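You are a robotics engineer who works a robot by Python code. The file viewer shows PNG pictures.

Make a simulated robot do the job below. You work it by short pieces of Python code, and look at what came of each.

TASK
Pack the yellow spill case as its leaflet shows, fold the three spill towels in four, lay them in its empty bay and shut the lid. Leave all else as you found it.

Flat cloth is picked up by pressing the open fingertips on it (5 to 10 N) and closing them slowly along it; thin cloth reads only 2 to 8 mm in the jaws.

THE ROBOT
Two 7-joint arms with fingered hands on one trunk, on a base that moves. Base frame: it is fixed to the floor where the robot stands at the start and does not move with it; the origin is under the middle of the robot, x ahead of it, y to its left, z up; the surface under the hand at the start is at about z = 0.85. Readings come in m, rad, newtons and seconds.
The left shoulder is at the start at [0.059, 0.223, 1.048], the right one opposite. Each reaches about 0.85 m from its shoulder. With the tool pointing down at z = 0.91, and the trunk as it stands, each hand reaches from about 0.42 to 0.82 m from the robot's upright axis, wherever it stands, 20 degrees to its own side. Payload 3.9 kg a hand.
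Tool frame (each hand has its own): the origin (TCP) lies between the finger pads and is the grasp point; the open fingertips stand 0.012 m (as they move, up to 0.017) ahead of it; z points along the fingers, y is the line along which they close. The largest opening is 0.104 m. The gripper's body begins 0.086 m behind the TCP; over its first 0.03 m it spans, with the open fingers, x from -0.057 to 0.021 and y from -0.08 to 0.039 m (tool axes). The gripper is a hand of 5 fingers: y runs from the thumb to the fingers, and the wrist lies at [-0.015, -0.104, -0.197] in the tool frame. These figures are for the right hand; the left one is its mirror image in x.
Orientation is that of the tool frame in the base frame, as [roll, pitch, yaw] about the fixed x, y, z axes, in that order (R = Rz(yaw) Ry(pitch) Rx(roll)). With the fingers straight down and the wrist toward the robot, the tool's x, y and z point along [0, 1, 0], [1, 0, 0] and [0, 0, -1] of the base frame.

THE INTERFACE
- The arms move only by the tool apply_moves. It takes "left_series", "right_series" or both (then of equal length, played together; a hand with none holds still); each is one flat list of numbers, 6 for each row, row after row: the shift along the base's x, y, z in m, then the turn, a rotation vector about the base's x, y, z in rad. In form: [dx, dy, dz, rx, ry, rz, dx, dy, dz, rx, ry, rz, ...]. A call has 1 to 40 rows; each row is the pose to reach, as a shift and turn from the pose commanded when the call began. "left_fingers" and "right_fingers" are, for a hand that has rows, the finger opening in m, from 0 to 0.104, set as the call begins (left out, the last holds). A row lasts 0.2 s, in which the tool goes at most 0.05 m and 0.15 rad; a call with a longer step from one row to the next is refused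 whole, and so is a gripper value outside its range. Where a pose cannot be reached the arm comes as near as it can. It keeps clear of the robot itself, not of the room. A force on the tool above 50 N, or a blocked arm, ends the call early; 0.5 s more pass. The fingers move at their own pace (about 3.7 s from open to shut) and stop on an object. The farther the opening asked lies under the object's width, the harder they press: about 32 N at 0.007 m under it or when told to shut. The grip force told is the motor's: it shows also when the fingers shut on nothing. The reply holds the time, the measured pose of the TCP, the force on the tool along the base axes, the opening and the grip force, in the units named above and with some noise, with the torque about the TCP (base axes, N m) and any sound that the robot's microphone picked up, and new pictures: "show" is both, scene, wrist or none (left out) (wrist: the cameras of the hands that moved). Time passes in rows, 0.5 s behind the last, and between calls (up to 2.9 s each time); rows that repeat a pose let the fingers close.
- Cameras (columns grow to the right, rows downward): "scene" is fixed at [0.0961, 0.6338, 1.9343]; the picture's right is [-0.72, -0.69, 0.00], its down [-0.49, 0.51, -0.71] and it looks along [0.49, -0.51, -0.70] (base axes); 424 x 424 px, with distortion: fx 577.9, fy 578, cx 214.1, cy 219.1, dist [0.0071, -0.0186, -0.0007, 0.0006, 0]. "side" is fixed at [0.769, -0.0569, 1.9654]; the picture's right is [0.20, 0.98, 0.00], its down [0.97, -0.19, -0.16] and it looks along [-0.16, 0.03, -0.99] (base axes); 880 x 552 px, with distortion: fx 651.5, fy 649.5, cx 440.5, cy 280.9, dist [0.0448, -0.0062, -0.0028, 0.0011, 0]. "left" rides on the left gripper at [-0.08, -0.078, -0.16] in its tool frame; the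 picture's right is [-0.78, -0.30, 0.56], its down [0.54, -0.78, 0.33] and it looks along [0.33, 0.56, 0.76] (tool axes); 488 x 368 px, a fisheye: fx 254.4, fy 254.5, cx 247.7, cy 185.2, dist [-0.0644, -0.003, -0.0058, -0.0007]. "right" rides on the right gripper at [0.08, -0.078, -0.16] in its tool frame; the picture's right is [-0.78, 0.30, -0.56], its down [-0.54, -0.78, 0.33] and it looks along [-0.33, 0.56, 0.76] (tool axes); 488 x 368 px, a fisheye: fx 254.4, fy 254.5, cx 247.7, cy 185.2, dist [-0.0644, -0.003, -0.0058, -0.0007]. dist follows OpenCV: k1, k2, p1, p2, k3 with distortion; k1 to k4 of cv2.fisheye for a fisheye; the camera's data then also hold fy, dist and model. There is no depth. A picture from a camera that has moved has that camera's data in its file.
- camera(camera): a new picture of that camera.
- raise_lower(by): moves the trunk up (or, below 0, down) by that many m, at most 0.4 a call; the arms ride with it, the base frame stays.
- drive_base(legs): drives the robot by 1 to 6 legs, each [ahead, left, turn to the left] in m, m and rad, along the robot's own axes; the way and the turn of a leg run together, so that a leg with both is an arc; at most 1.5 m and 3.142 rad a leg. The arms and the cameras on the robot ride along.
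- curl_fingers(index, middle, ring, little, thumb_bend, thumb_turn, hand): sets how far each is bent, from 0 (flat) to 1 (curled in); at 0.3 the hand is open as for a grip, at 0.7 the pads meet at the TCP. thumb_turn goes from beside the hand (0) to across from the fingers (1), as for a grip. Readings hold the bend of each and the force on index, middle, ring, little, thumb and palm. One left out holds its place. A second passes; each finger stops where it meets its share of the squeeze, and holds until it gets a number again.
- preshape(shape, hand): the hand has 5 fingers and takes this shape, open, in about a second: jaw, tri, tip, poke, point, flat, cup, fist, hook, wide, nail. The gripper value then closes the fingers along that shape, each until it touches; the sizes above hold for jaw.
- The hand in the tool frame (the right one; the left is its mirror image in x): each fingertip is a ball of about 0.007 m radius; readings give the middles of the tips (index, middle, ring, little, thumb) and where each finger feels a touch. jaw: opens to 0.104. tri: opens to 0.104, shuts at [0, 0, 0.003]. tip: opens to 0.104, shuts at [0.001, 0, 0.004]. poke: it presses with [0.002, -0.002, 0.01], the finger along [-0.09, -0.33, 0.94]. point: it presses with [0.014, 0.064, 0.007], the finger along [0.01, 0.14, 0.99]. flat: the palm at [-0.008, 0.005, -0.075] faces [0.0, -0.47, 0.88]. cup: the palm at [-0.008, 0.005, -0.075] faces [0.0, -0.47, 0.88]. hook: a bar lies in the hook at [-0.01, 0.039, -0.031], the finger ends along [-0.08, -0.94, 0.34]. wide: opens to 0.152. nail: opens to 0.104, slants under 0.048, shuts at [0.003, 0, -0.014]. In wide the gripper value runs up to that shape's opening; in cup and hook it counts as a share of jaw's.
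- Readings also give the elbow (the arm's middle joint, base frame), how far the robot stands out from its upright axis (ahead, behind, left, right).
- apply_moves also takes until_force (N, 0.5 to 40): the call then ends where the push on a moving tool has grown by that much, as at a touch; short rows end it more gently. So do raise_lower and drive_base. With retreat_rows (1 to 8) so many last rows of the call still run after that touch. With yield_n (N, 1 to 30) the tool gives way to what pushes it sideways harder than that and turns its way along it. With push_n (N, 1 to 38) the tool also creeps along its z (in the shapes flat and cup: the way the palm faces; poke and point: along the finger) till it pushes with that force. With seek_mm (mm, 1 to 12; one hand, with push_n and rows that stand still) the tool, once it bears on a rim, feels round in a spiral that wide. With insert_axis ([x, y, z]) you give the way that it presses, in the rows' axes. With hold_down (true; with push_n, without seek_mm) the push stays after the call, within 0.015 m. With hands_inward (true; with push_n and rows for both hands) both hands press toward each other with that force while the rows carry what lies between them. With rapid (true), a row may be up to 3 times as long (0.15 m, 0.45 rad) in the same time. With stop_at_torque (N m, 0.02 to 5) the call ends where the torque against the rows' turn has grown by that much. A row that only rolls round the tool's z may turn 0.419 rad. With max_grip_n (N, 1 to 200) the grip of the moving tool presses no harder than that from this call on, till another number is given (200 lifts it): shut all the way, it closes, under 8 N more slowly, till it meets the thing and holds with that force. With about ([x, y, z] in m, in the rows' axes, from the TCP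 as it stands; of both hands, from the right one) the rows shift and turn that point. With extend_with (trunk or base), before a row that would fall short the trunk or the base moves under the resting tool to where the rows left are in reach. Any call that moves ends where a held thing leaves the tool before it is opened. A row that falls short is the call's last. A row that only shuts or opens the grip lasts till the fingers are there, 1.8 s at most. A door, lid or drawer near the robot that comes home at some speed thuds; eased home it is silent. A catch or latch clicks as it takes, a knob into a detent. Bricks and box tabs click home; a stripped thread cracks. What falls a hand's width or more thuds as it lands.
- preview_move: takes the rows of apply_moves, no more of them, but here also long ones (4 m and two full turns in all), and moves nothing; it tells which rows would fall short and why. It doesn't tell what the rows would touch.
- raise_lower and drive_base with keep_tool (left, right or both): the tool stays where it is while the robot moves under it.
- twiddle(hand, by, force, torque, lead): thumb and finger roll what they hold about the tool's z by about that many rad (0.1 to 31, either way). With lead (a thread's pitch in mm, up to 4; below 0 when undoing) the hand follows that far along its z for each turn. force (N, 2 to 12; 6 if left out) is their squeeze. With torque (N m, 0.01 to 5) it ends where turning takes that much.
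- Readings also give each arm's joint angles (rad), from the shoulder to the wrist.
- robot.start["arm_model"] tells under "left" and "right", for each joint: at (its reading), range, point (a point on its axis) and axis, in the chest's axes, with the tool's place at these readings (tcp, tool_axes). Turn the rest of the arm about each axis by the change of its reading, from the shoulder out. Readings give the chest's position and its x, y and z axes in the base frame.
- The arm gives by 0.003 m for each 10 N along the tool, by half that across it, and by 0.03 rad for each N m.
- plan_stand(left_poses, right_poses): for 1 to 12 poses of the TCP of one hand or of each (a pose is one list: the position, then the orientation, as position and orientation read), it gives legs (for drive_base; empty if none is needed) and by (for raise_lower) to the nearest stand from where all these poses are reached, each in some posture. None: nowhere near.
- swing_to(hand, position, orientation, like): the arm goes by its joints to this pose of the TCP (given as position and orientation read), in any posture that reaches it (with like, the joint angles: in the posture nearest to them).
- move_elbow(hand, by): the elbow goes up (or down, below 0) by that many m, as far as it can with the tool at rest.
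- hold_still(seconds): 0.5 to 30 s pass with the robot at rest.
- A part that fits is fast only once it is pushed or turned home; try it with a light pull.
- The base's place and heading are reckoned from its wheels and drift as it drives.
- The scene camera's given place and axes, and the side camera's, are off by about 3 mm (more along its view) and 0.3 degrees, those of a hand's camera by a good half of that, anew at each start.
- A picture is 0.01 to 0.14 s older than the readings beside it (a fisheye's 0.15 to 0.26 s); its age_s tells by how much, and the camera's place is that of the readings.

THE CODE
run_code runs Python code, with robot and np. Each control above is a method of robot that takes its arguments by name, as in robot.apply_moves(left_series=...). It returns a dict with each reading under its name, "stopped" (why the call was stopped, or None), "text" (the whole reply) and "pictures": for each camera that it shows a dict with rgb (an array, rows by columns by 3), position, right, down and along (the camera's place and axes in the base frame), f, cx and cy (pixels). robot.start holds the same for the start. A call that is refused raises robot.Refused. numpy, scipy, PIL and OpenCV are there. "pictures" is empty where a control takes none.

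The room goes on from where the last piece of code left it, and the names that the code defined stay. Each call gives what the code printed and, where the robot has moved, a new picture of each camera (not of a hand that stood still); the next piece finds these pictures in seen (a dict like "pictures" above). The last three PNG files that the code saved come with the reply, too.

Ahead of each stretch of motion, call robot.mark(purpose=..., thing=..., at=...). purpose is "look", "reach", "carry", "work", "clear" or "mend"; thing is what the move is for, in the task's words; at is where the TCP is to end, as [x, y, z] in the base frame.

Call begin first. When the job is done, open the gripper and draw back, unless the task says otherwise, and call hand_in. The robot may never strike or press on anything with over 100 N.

Request:
begin()

```text
The code runs in /workdir/runs/start0.
t: 0.0
left_position: [0.4427, 0.2855, 1.208]
left_orientation: [-3.138, 0.002, 1.571]
left_ft_force: [0.0, 0.0, 0.0]
left_ft_torque: [0.0, 0.0, 0.0]
left_gripper_width: 0.1038
left_grasp_force: 0.0
left_shape: jaw
left_bend: [0.3, 0.3, 0.3, 0.3, 0.3, 0.97]
left_finger forces: [0.0, 0.0, 0.1, 0.0, 0.0, 0.1]
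left_fingertips: [[-0.0066, 0.0584, 0.003], [0.0112, 0.0585, 0.0034], [0.0279, 0.0599, 0.0002], [0.0428, 0.0563, -0.0186], [0.0002, -0.0599, 0.0011]]
left_joint angles: [2.672, 0.944, -1.597, 1.634, 1.754, -1.765, 0.705]
left_elbow: [0.184, 0.477, 1.214]
right_position: [0.432, -0.0661, 1.2117]
right_orientation: [-3.138, 0.0, 1.571]
right_ft_force: [0.0, 0.0, 0.0]
right_ft_torque: [0.0, 0.0, 0.0]
right_gripper_width: 0.1038
right_grasp_force: 0.1
right_shape: jaw
right_bend: [0.3, 0.3, 0.3, 0.3, 0.3, 0.97]
right_finger forces: [0.0, 0.0, 0.1, 0.0, 0.1, 0.0]
right_fingertips: [[0.0055, 0.0585, 0.0036], [-0.0119, 0.0588, 0.0039], [-0.0279, 0.0588, -0.0009], [-0.0429, 0.0568, -0.0188], [0.0, -0.0592, 0.0022]]
right_joint angles: [2.66, 0.45, -1.546, 1.581, 1.82, -1.71, 1.152]
right_elbow: [0.243, -0.347, 1.289]
trunk travel left (down, up): [-0.172, 0.219]
robot x, y, heading: [0.0024, -0.0006, -0.0]
stands out: [0.52, 0.42, 0.55, 0.41]
chest position: [0.0208, 0.001, 1.0538]
chest axes: [[0.9851, -0.0002, -0.1719], [0.0, 1.0, -0.001], [0.1719, 0.001, 0.9851]]
at 0 s; pictures: scene, right, left, side
```

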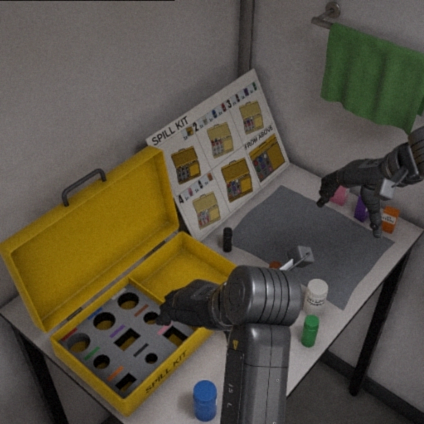

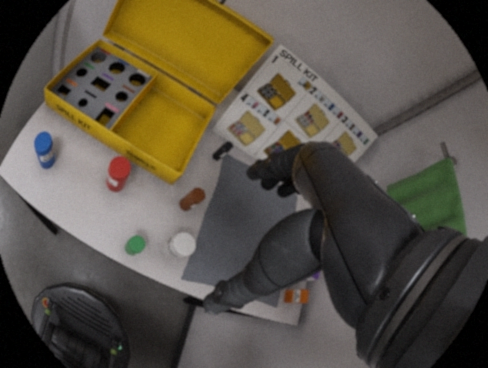

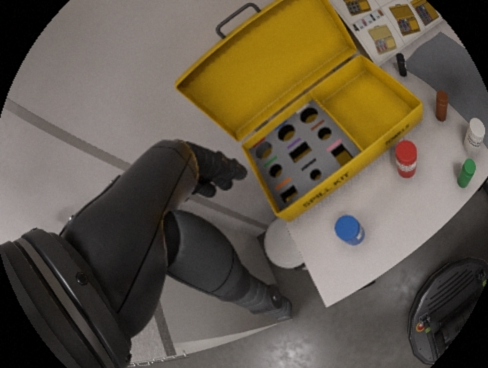

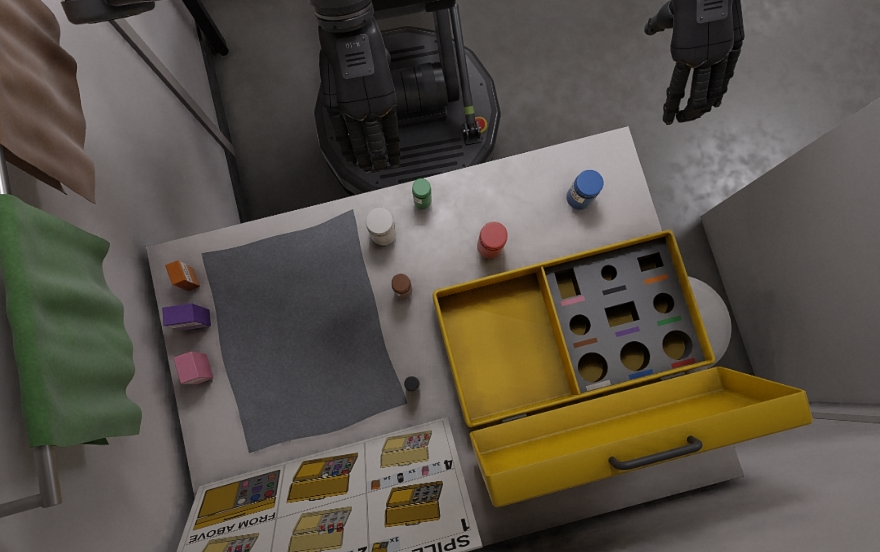

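```python
import numpy as np, cv2, os
from PIL import Image
print(os.getcwd())
print(robot.start.keys())
P=robot.start['pictures']
for k,v in P.items():
    print(k,{kk:(vv if kk!='rgb' else vv.shape) for kk,vv in v.items()})
def save(img,name,box=None,s=3):
    if box is not None:
        img=img[box[1]:box[3],box[0]:box[2]]
    im=cv2.resize(img,None,fx=s,fy=s,interpolation=cv2.INTER_CUBIC)
    Image.fromarray(im).save(name)
save(P['scene']['rgb'],'a.png',(130,50,310,250),6)
save(P['side']['rgb'],'b.png',(160,400,500,552),4)
save(P['side']['rgb'],'c.png',None,2)
print(robot.start['arm_model'])
```

```text
/workdir/runs/start0
dict_keys(['stopped', 'text', 't', 'left_position', 'left_orientation', 'left_ft_force', 'left_ft_torque', 'left_gripper_width', 'left_grasp_force', 'left_shape', 'left_bend', 'left_finger forces', 'left_fingertips', 'left_joint angles', 'left_elbow', 'right_position', 'right_orientation', 'right_ft_force', 'right_ft_torque', 'right_gripper_width', 'right_grasp_force', 'right_shape', 'right_bend', 'right_finger forces', 'right_fingertips', 'right_joint angles', 'right_elbow', 'trunk travel left (down, up)', 'robot x, y, heading', 'stands out', 'chest position', 'chest axes', 'pictures', 'arm_model'])
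scene {'position': array([0.0961, 0.6338, 1.9343]), 'right': array([-0.7217, -0.6922,  0.    ]), 'down': array([-0.4865,  0.5072, -0.7114]), 'along': array([ 0.4925, -0.5134, -0.7028]), 'f': 577.9, 'cx': 214.1, 'cy': 219.1, 'fy': 578.0, 'dist': array([ 0.0071, -0.0186, -0.0007,  0.0006,  0.    ]), 'model': 'radial', 'age_s': 0.04, 'rgb': (424, 424, 3)}
right {'position': array([0.3555, 0.0144, 1.373 ]), 'right': array([ 0.3005, -0.7746,  0.5565]), 'down': array([-0.7762, -0.5377, -0.3293]), 'along': array([ 0.5543, -0.333 , -0.7628]), 'f': 254.4, 'cx': 247.7, 'cy': 185.2, 'fy': 254.5, 'dist': array([-0.0644, -0.003 , -0.0058, -0.0007]), 'model': 'fisheye', 'age_s': 0.194, 'rgb': (368, 488, 3)}
left {'position': array([0.3651, 0.2068, 1.3694]), 'right': array([-0.2962, -0.7781, -0.5538]), 'down': array([-0.7788,  0.5324, -0.3316]), 'along': array([ 0.553 ,  0.3331, -0.7638]), 'f': 254.4, 'cx': 247.7, 'cy': 185.2, 'fy': 254.5, 'dist': array([-0.0644, -0.003 , -0.0058, -0.0007]), 'model': 'fisheye', 'age_s': 0.251, 'rgb': (368, 488, 3)}
side {'position': array([ 0.769 , -0.0569,  1.9654]), 'right': array([0.1956, 0.9807, 0.    ]), 'down': array([ 0.9677, -0.193 , -0.1624]), 'along': array([-0.1592,  0.0318, -0.9867]), 'f': 651.5, 'cx': 440.5, 'cy': 280.9, 'fy': 649.5, 'dist': array([ 0.0448, -0.0062, -0.0028,  0.0011,  0.    ]), 'model': 'radial', 'age_s': 0.041, 'rgb': (552, 880, 3)}
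{'left': {'at': [2.67227, 0.94352, -1.59663, 1.63345, 1.75423, -1.76418, 0.70599], 'range': [[-1.15192, 2.96706], [-0.40143, 2.56563], [-2.56563, 2.56563], [0.03491, 2.51327], [-2.86234, 2.86234], [-2.00713, 2.00713], [-3.00197, 3.00197]], 'point': [[0.0386, 0.1525, 0.0006], [0.0386, 0.222, 0.0007], [0.0646, 0.3015, 0.0522], [0.1331, 0.4753, 0.1867], [0.1747, 0.4291, 0.2635], [0.251, 0.2981, 0.4025], [0.2911, 0.2981, 0.3648]], 'axis': [[0.0002, -1.0, -0.001], [-0.8924, -0.0006, 0.4512], [-0.2647, -0.8091, -0.5246], [0.8827, 0.0157, -0.4696], [-0.3709, 0.637, -0.6758], [-0.4447, -0.7607, -0.4729], [-0.7288, 0.0004, 0.6847]], 'slides': [False, False, False, False, False, False, False], 'tcp': [0.3874, 0.2831, 0.2258], 'tool_axes': [[0.0006, 1.0, 0.0001], [0.9855, -0.0006, 0.1699], [0.1699, 0.0, -0.9855]]}, 'right': {'at': [2.65918, 0.4496, -1.54566, 1.5804, 1.82055, -1.70972, 1.15122], 'range': [[-1.15192, 2.96706], [-0.40143, 2.56563], [-2.56563, 2.56563], [0.03491, 2.51327], [-2.86234, 2.86234], [-2.00713, 2.00713], [-3.00197, 3.00197]], 'point': [[0.0387, -0.1546, 0.0003], [0.0387, -0.2241, 0.0002], [0.0796, -0.2669, 0.0787], [0.1788, -0.3487, 0.2696], [0.2041, -0.2697, 0.3234], [0.24, -0.0838, 0.4036], [0.2801, -0.0838, 0.3659]], 'axis': [[0.0002, -1.0, -0.001], [0.8865, 0.0006, -0.4628], [0.4169, -0.4353, 0.7979], [-0.8912, -0.0233, 0.4529], [0.1746, 0.9041, 0.39], [0.6259, -0.4077, 0.6649], [0.7286, 0.0016, -0.6849]], 'slides': [False, False, False, False, False, False, False], 'tcp': [0.3764, -0.0685, 0.2269], 'tool_axes': [[-0.0009, 1.0, 0.0013], [0.9855, 0.0006, 0.1697], [0.1697, 0.0015, -0.9855]]}}
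at 0 s; pictures: a.png, b.png, c.png
```

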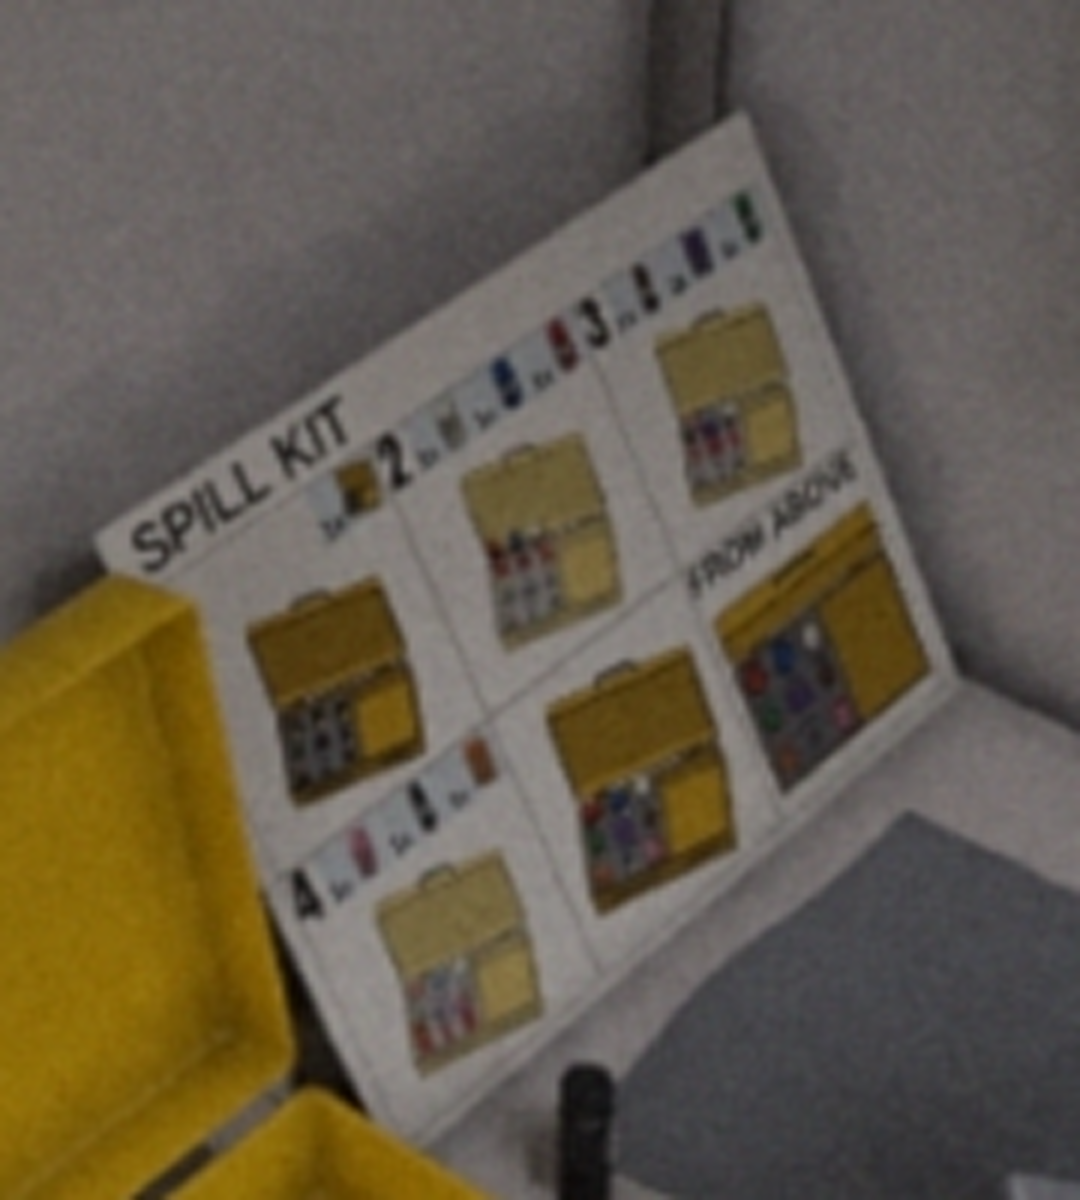

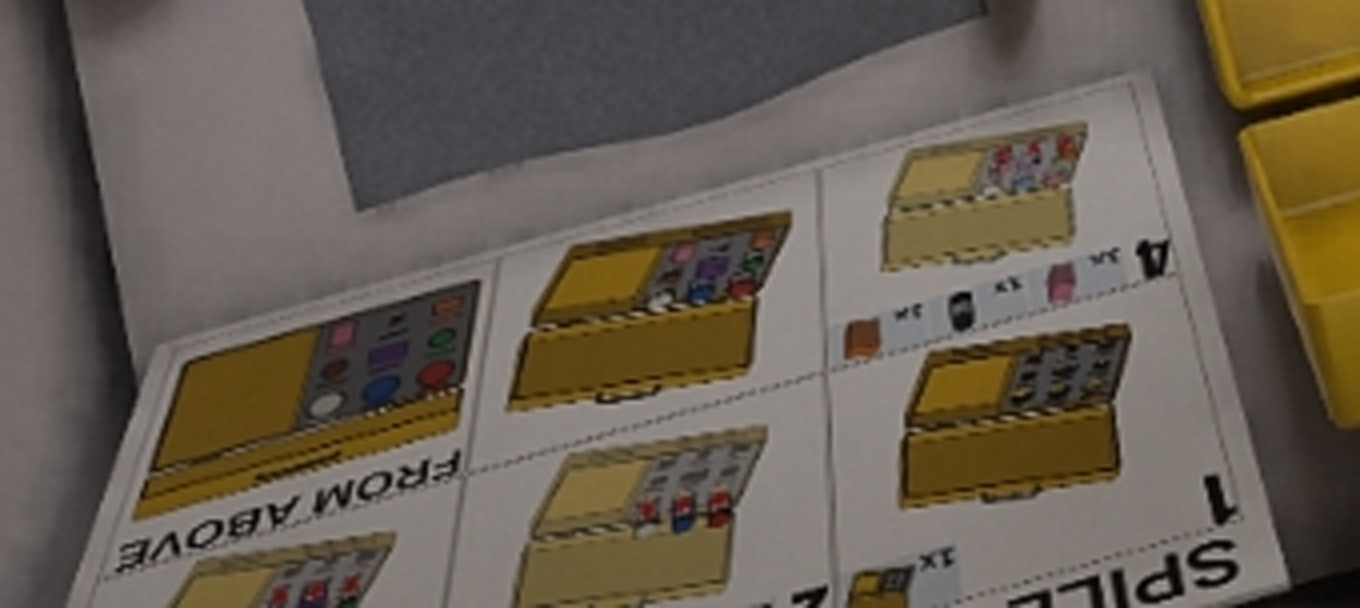

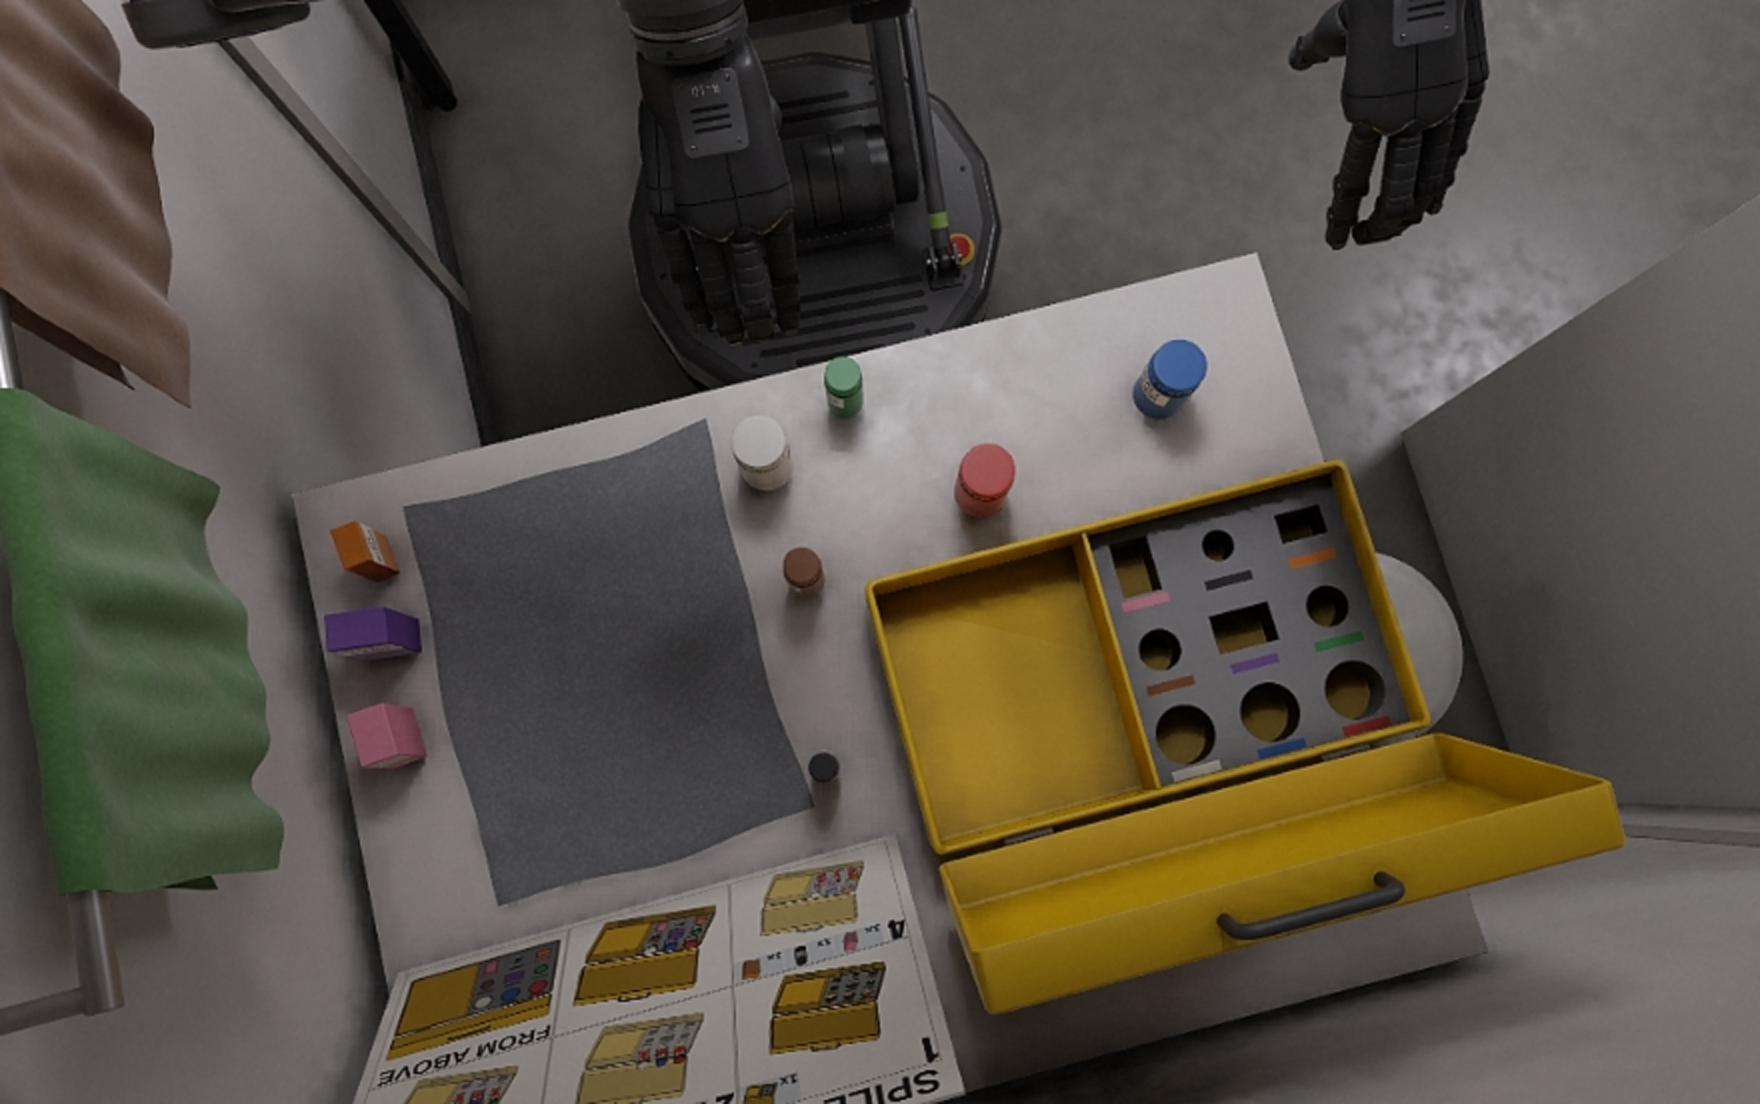

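```python
from scipy.spatial.transform import Rotation as Rot
from scipy.optimize import least_squares
def avg(cam,n=8):
    ims=[]
    for i in range(n):
        r=robot.camera(camera=cam)
        p=r['pictures'][cam]
        ims.append(p['rgb'].astype(np.float32))
    q=dict(p); q['rgb']=np.clip(np.mean(ims,0),0,255).astype(np.uint8); q['f32']=np.mean(ims,0)
    return q
def Kmat(c): return np.array([[c['f'],0,c['cx']],[0,c.get('fy',c['f']),c['cy']],[0,0,1.]])
def Rc(c): return np.array([c['right'],c['down'],c['along']],float)
def proj(c,X):
    X=np.atleast_2d(np.array(X,float))
    Y=(X-np.array(c['position']))@Rc(c).T
    if c['model']=='fisheye':
        r=np.hypot(Y[:,0],Y[:,1]); th=np.arctan2(r,Y[:,2]); k=c['dist']
        td=th*(1+k[0]*th**2+k[1]*th**4+k[2]*th**6+k[3]*th**8)
        s=td/np.maximum(r,1e-9)
        return np.stack([c['f']*Y[:,0]*s+c['cx'],c['fy']*Y[:,1]*s+c['cy']],1)
    uv,_=cv2.projectPoints(Y,np.zeros(3),np.zeros(3),Kmat(c),np.array(c['dist'],float))
    return uv[:,0]
def ray(c,uv):
    uv=np.array(uv,float)
    if c['model']=='fisheye':
        x=(uv[0]-c['cx'])/c['f']; y=(uv[1]-c['cy'])/c['fy']; td=np.hypot(x,y); th=td; k=c['dist']
        for i in range(30):
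            f=th*(1+k[0]*th**2+k[1]*th**4+k[2]*th**6+k[3]*th**8)-td
            th-=f/(1+3*k[0]*th**2+5*k[1]*th**4+7*k[2]*th**6+9*k[3]*th**8)
        d=np.array([x/max(td,1e-9)*np.sin(th),y/max(td,1e-9)*np.sin(th),np.cos(th)])
    else:
        p=cv2.undistortPoints(uv.reshape(1,1,2),Kmat(c),np.array(c['dist'],float))[0,0]
        d=np.array([p[0],p[1],1.])
    d=Rc(c).T@d
    return d/np.linalg.norm(d)
def onz(c,uv,z):
    d=ray(c,uv); o=np.array(c['position']); return o+d*(z-o[2])/d[2]
def tri(*obs):
    A=np.zeros((3,3));b=np.zeros(3)
    L=[]
    for c,uv in obs:
        d=ray(c,uv);o=np.array(c['position']);M=np.eye(3)-np.outer(d,d);A+=M;b+=M@o;L.append((M,o))
    X=np.linalg.solve(A,b)
    return X.round(4),[round(float(np.linalg.norm(M@(X-o))),4) for M,o in L]
def crop(c,name,box,s=4,gain=1.0,grid=20,pts=None,gamma=1.0):
    img=(c.get('f32',c['rgb']) if isinstance(c,dict) else c).astype(np.float32)
    img=np.clip(255*(np.clip(img*gain,0,255)/255)**gamma,0,255).astype(np.uint8)
    x0,y0,x1,y1=box
    im=cv2.resize(img[y0:y1,x0:x1],None,fx=s,fy=s,interpolation=cv2.INTER_CUBIC)
    im=np.ascontiguousarray(im)
    if grid:
        for x in range((x0//grid+1)*grid,x1,grid):
            X=int((x-x0+0.5)*s); cv2.line(im,(X,0),(X,8),(0,255,255),1); cv2.putText(im,str(x),(X-12,20),0,0.4,(0,255,255),1)
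            for y in range((y0//grid+1)*grid,y1,grid):
                cv2.circle(im,(X,int((y-y0+0.5)*s)),1,(0,255,255),-1)
        for y in range((y0//grid+1)*grid,y1,grid):
            Y=int((y-y0+0.5)*s); cv2.line(im,(0,Y),(8,Y),(0,255,255),1); cv2.putText(im,str(y),(10,Y+4),0,0.4,(0,255,255),1)
    if pts is not None:
        for u,v in pts:
            if np.isfinite(u) and abs(u)<1e4 and abs(v)<1e4: cv2.circle(im,(int(round((u-x0+0.5)*s)),int(round((v-y0+0.5)*s))),1 if len(pts)>40 else 2,(255,0,255),-1)
    Image.fromarray(im).save(name)
S0=avg('scene',16);D0=avg('side',12);L0=avg('left',10);R0=avg('right',10)
crop(S0,'a.png',(0,0,424,424),3,1.3)
crop(L0,'b.png',(160,0,488,320),4,1.2)
crop(R0,'c.png',(0,0,488,368),3,1.2)
print(robot.camera(camera='side')['text'][:300])
```

```text
taken
at 0 s; pictures: a.png, b.png, c.png
```

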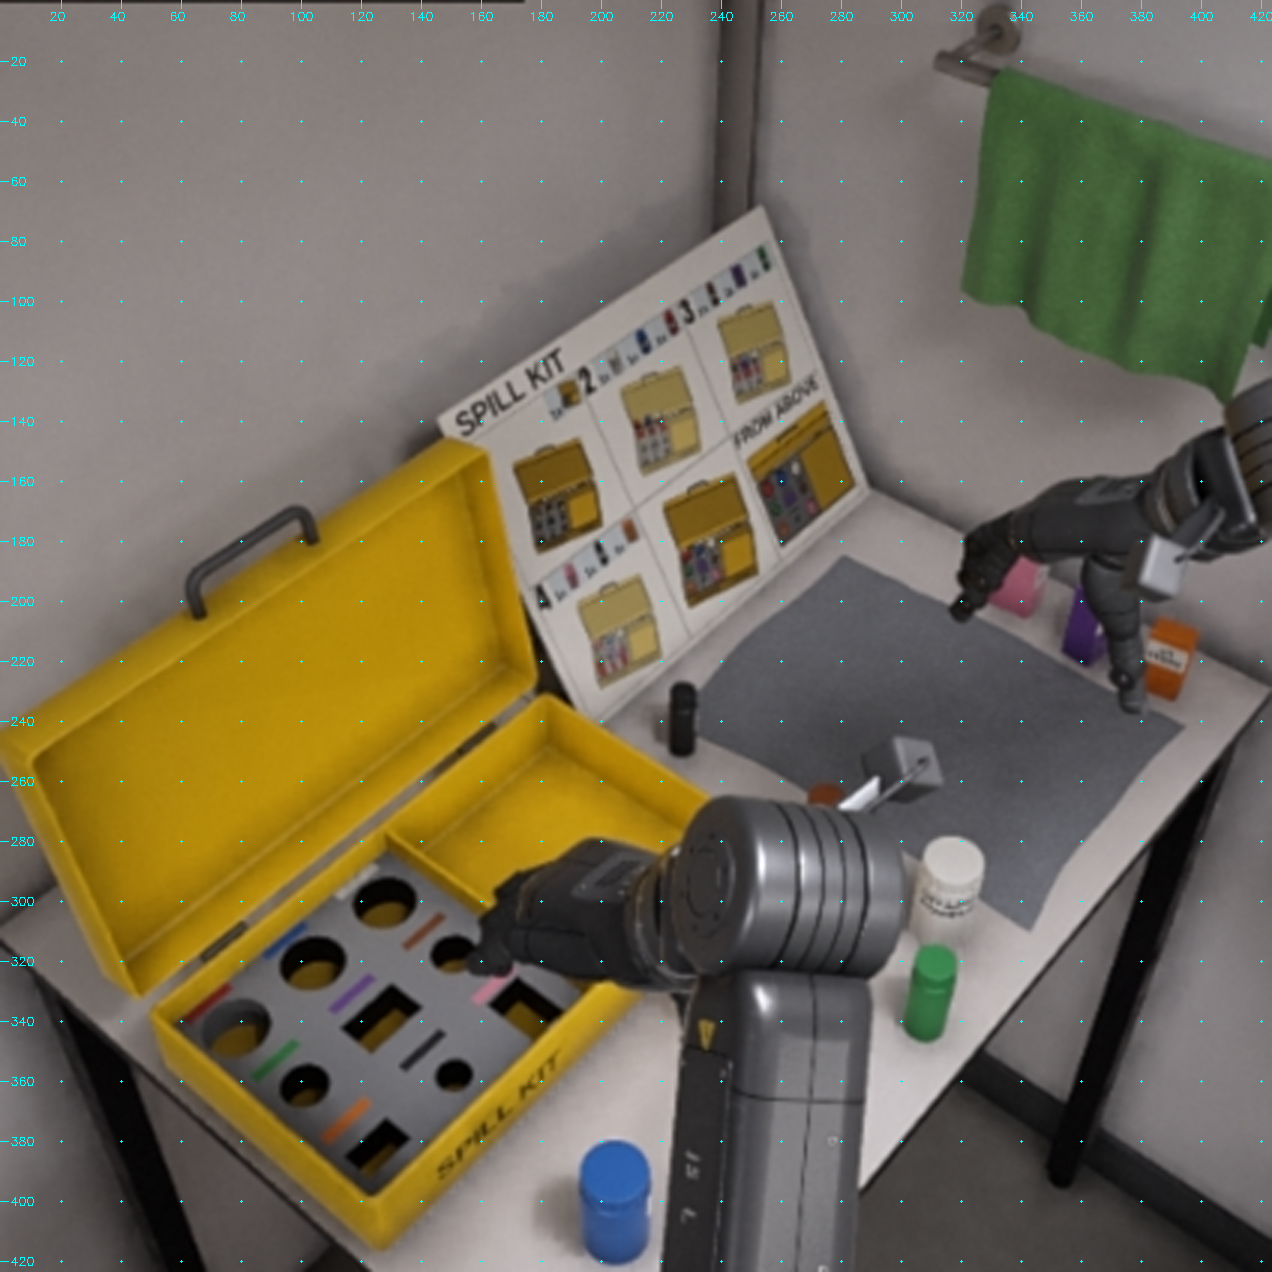

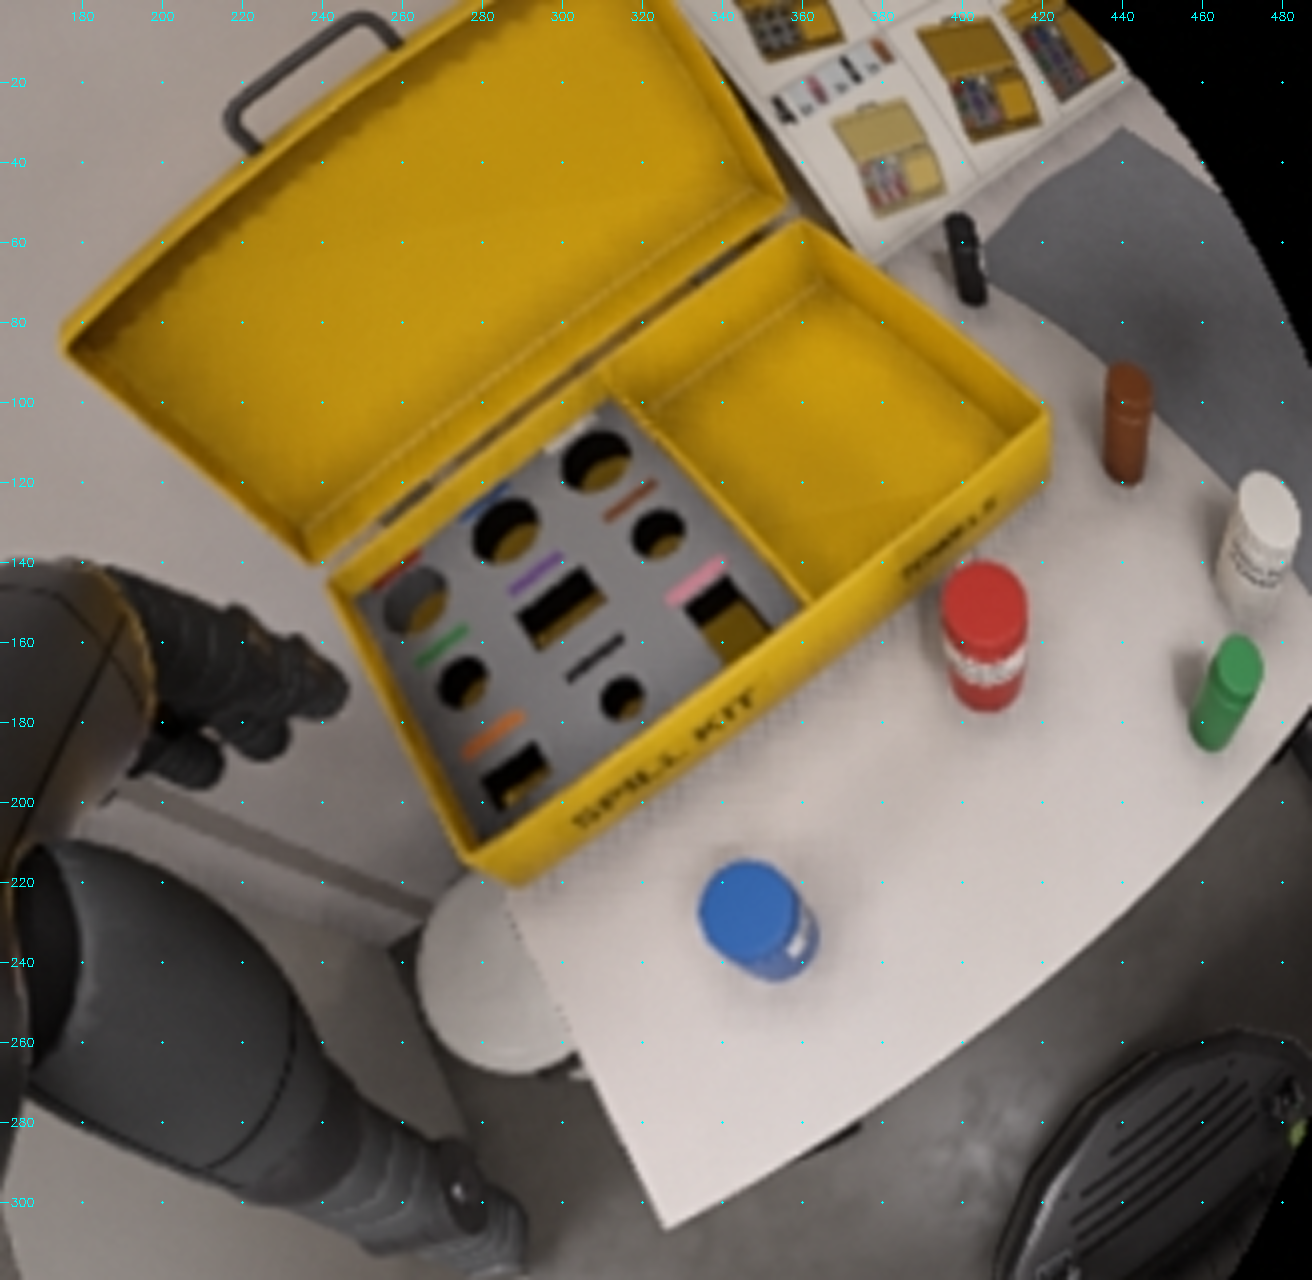

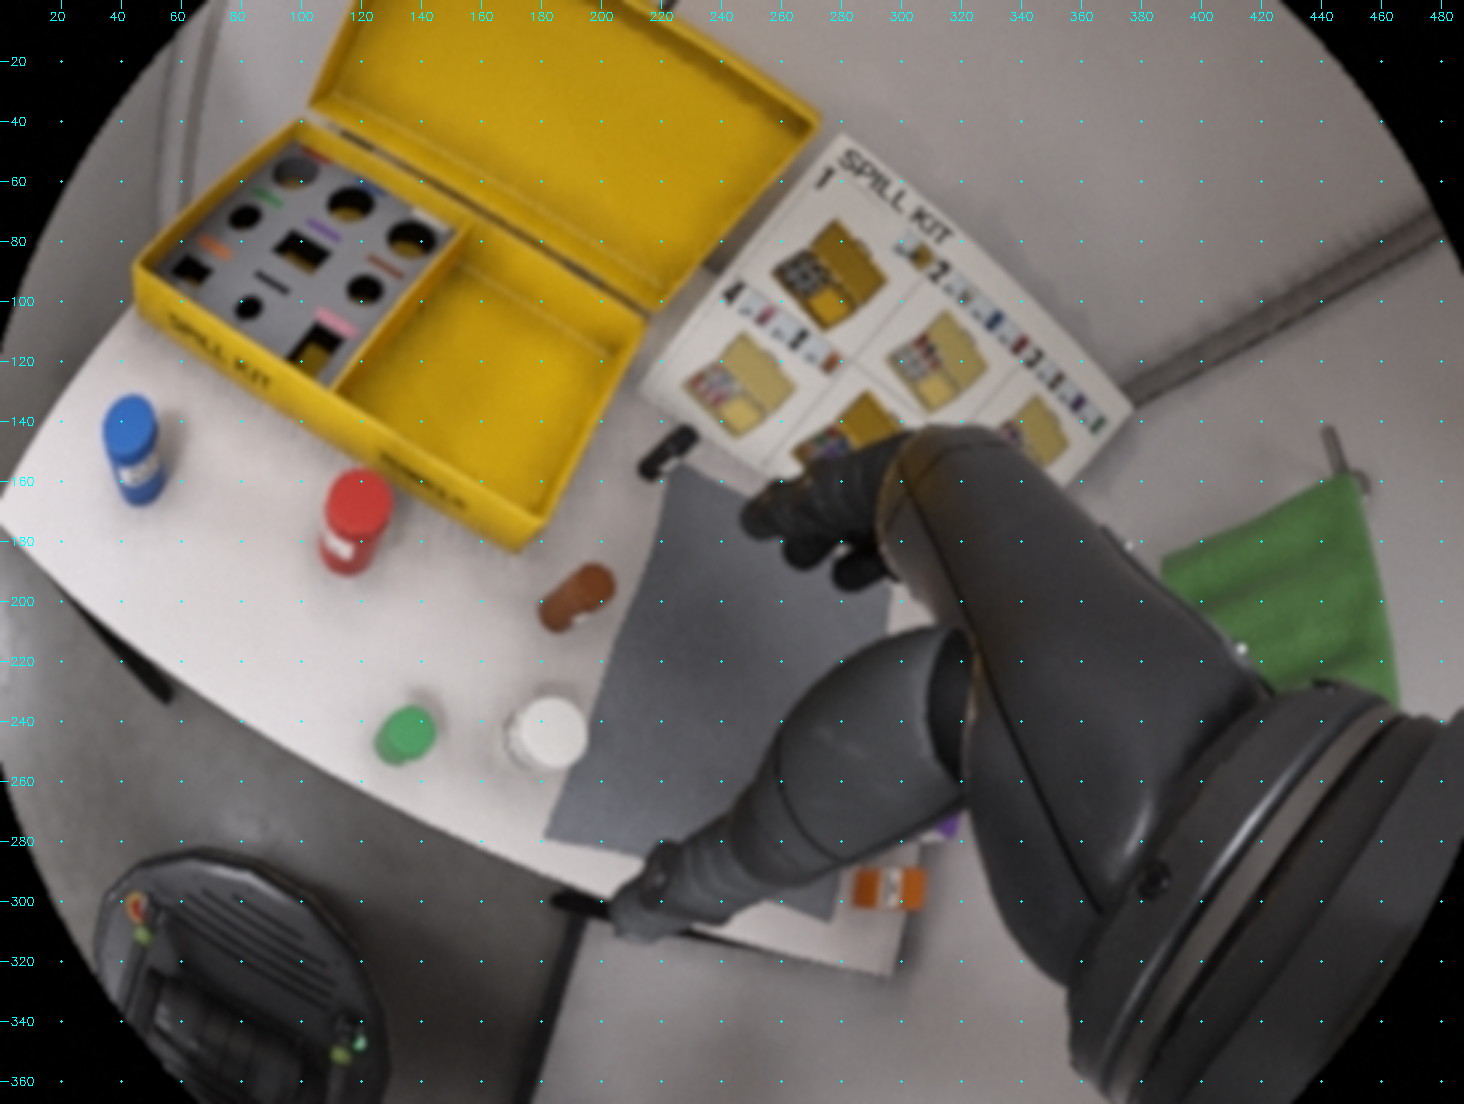

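```python
crop(D0,'a.png',(530,220,730,410),7,1.4,10)
crop(D0,'b.png',(340,160,620,410),5,1.4,10)
crop(D0,'c.png',(130,220,280,410),7,1.6,10)
```

```text
at 0 s; pictures: a.png, b.png, c.png
```

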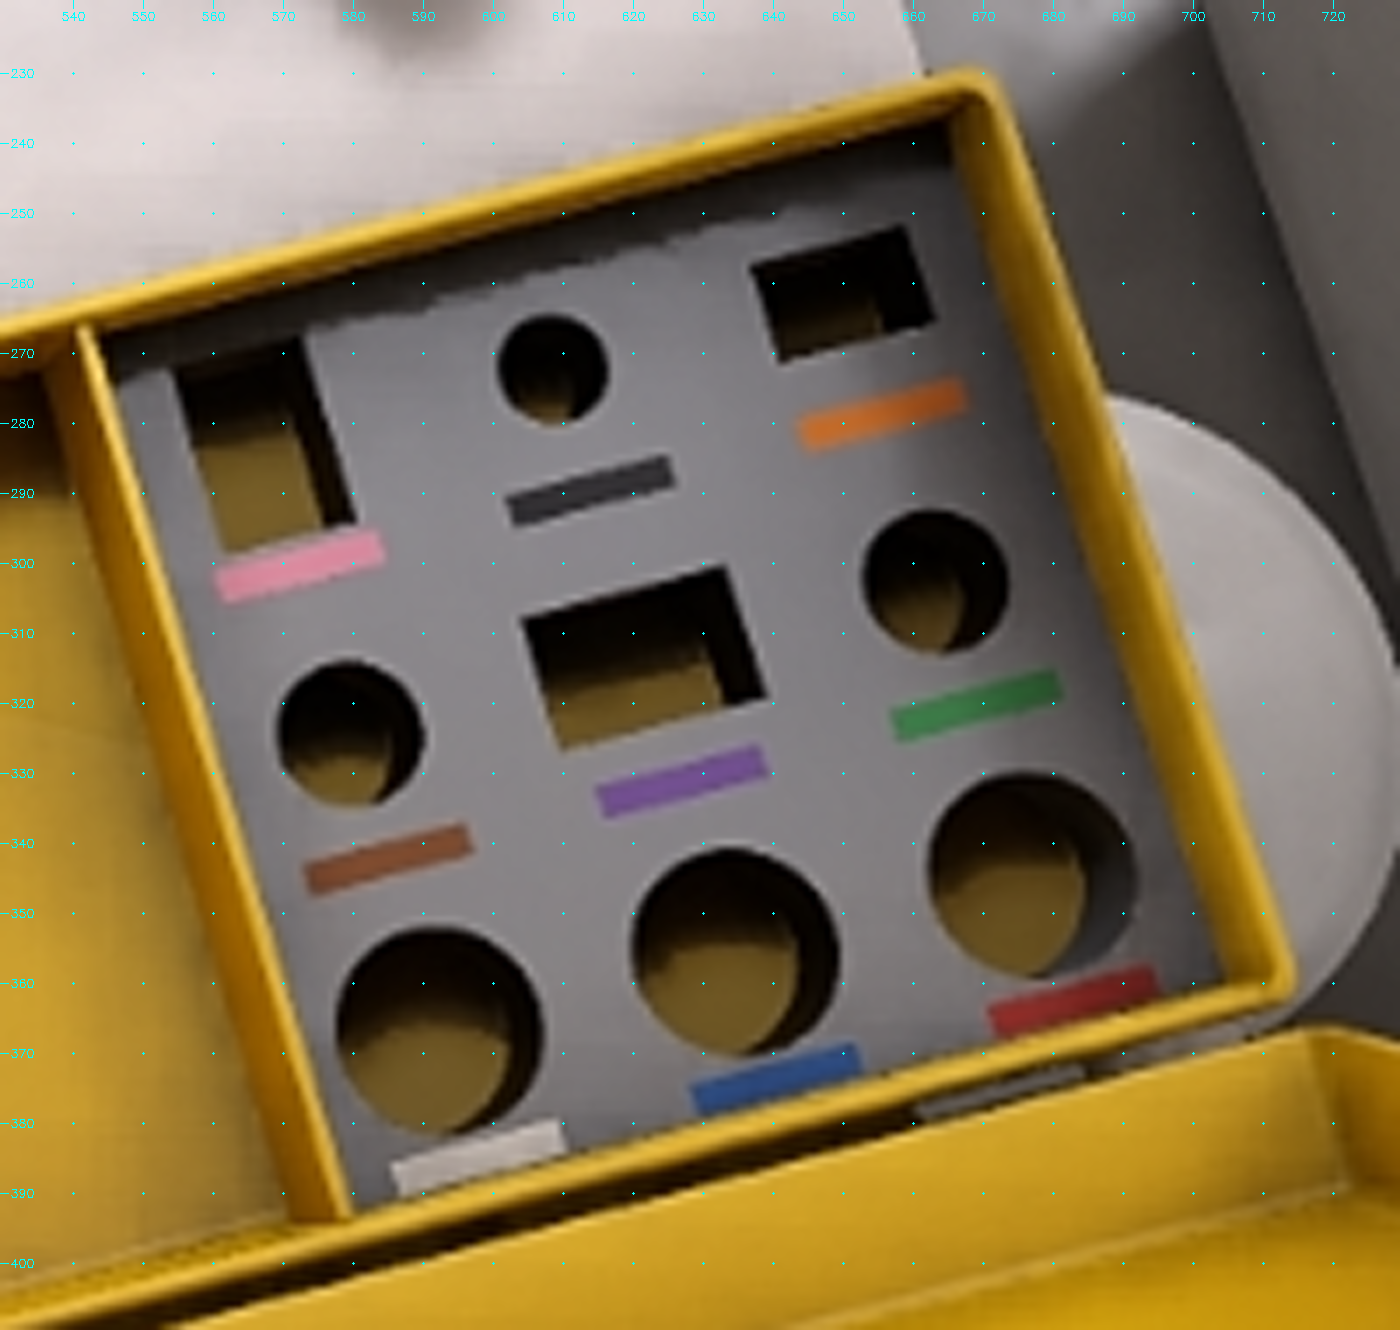

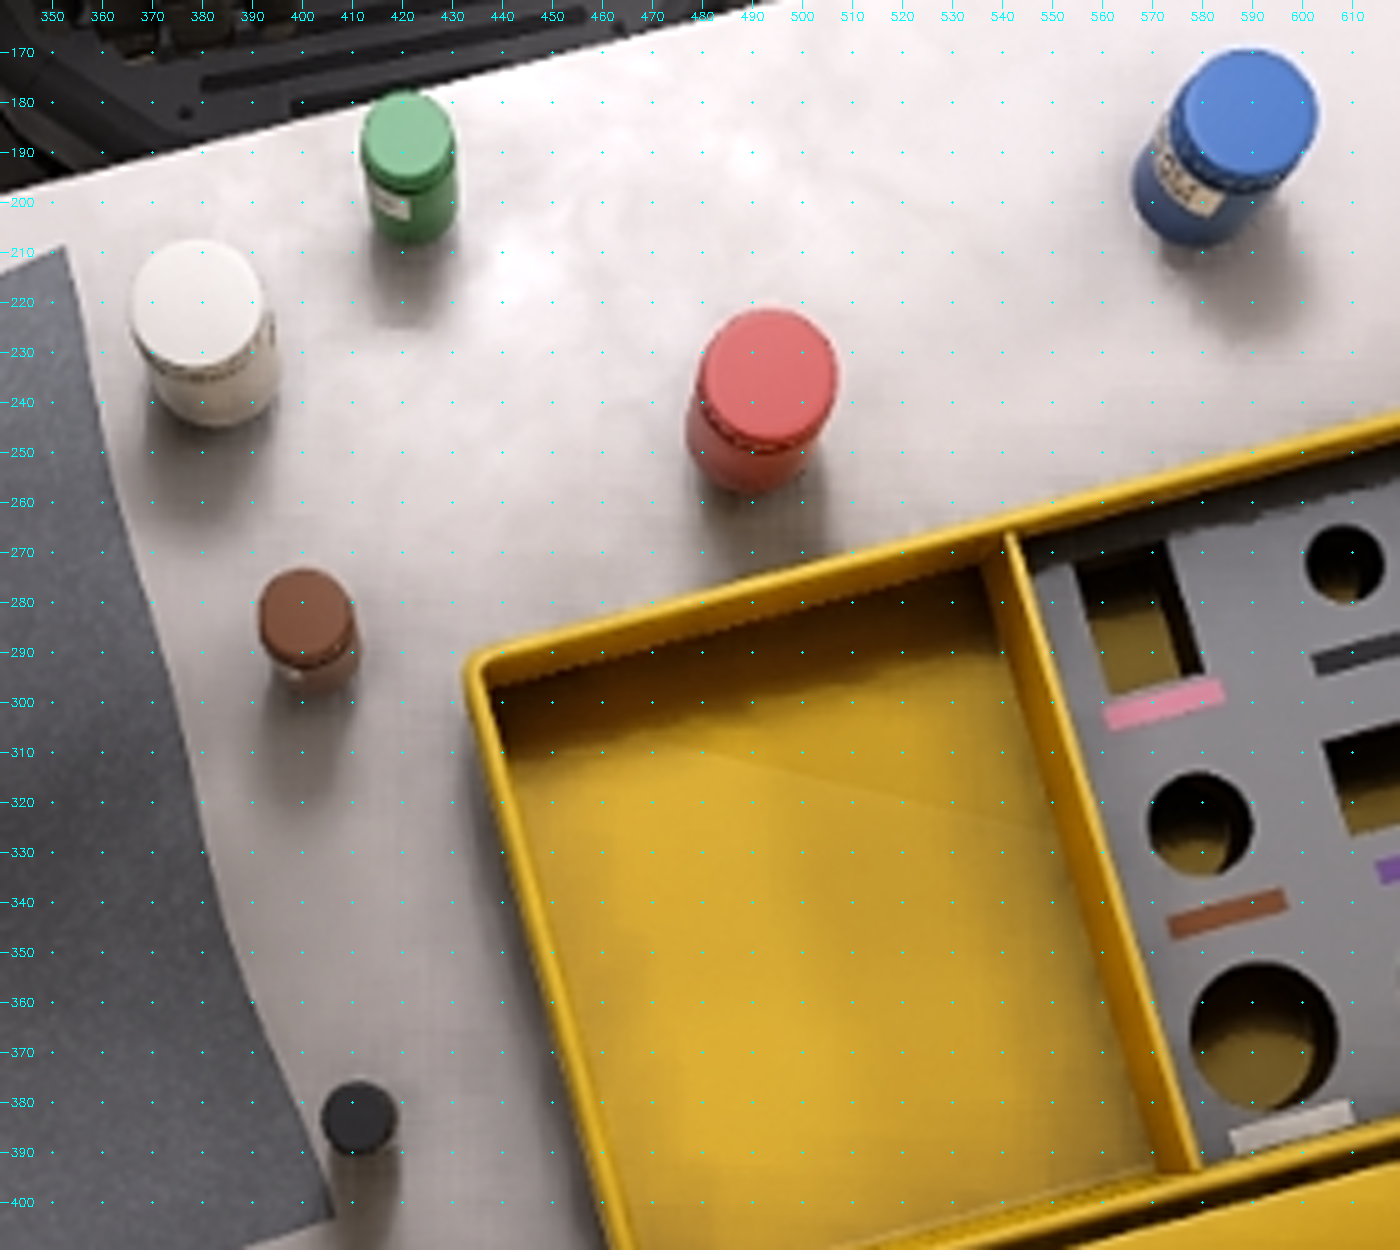

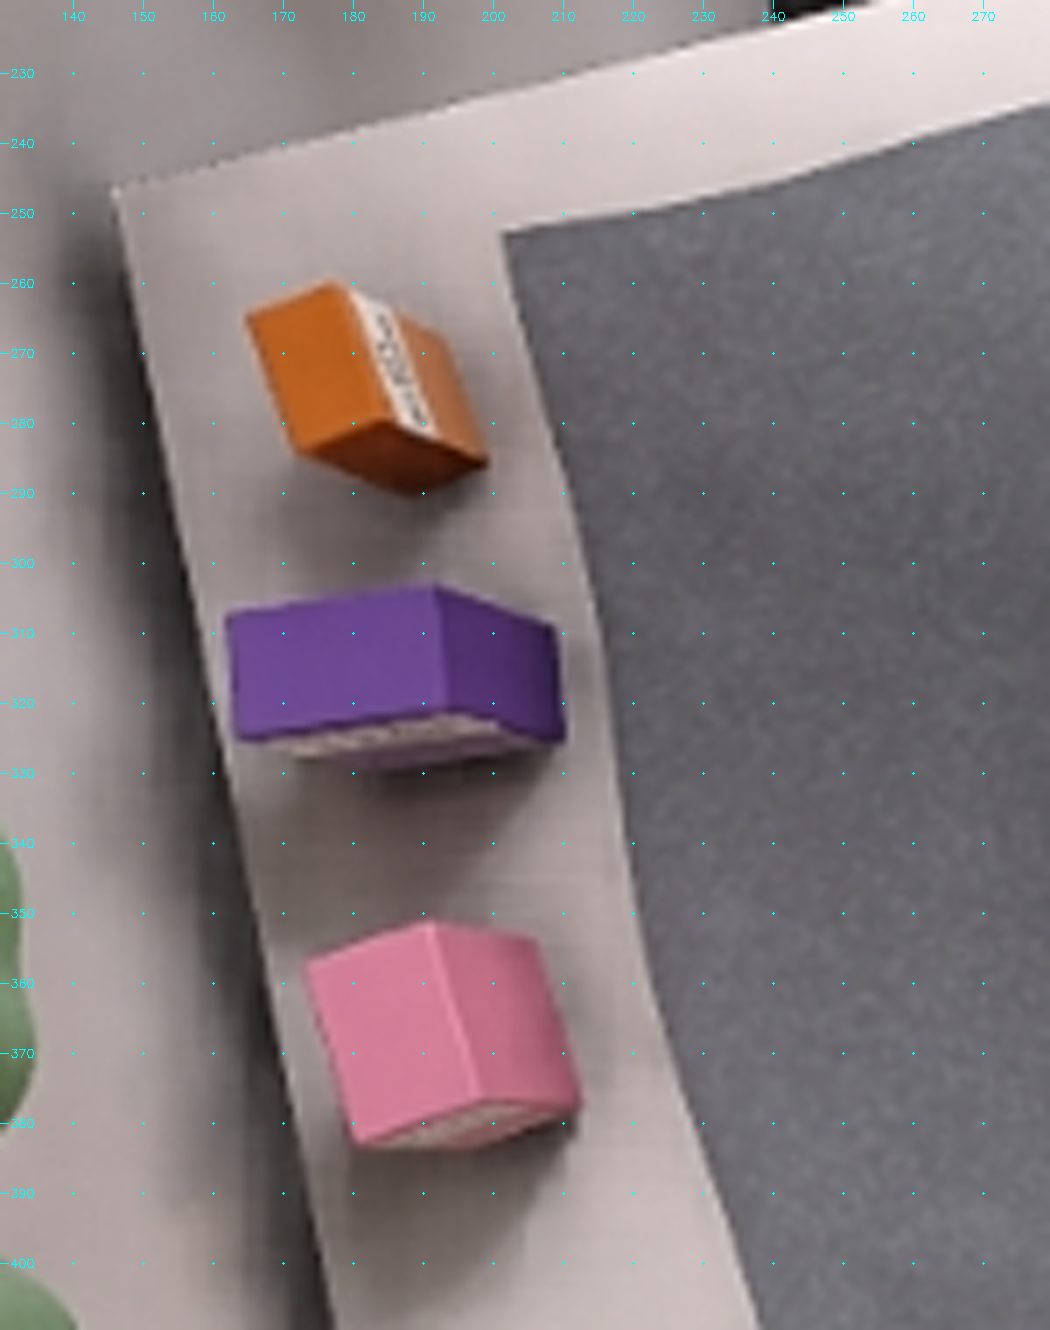

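```python
crop(S0,'a.png',(40,260,220,424),8,1.5,10)
crop(L0,'b.png',(230,80,380,230),9,1.3,10)
crop(R0,'c.png',(30,30,200,200),8,1.3,10)
```

```text
at 0 s; pictures: a.png, b.png, c.png
```

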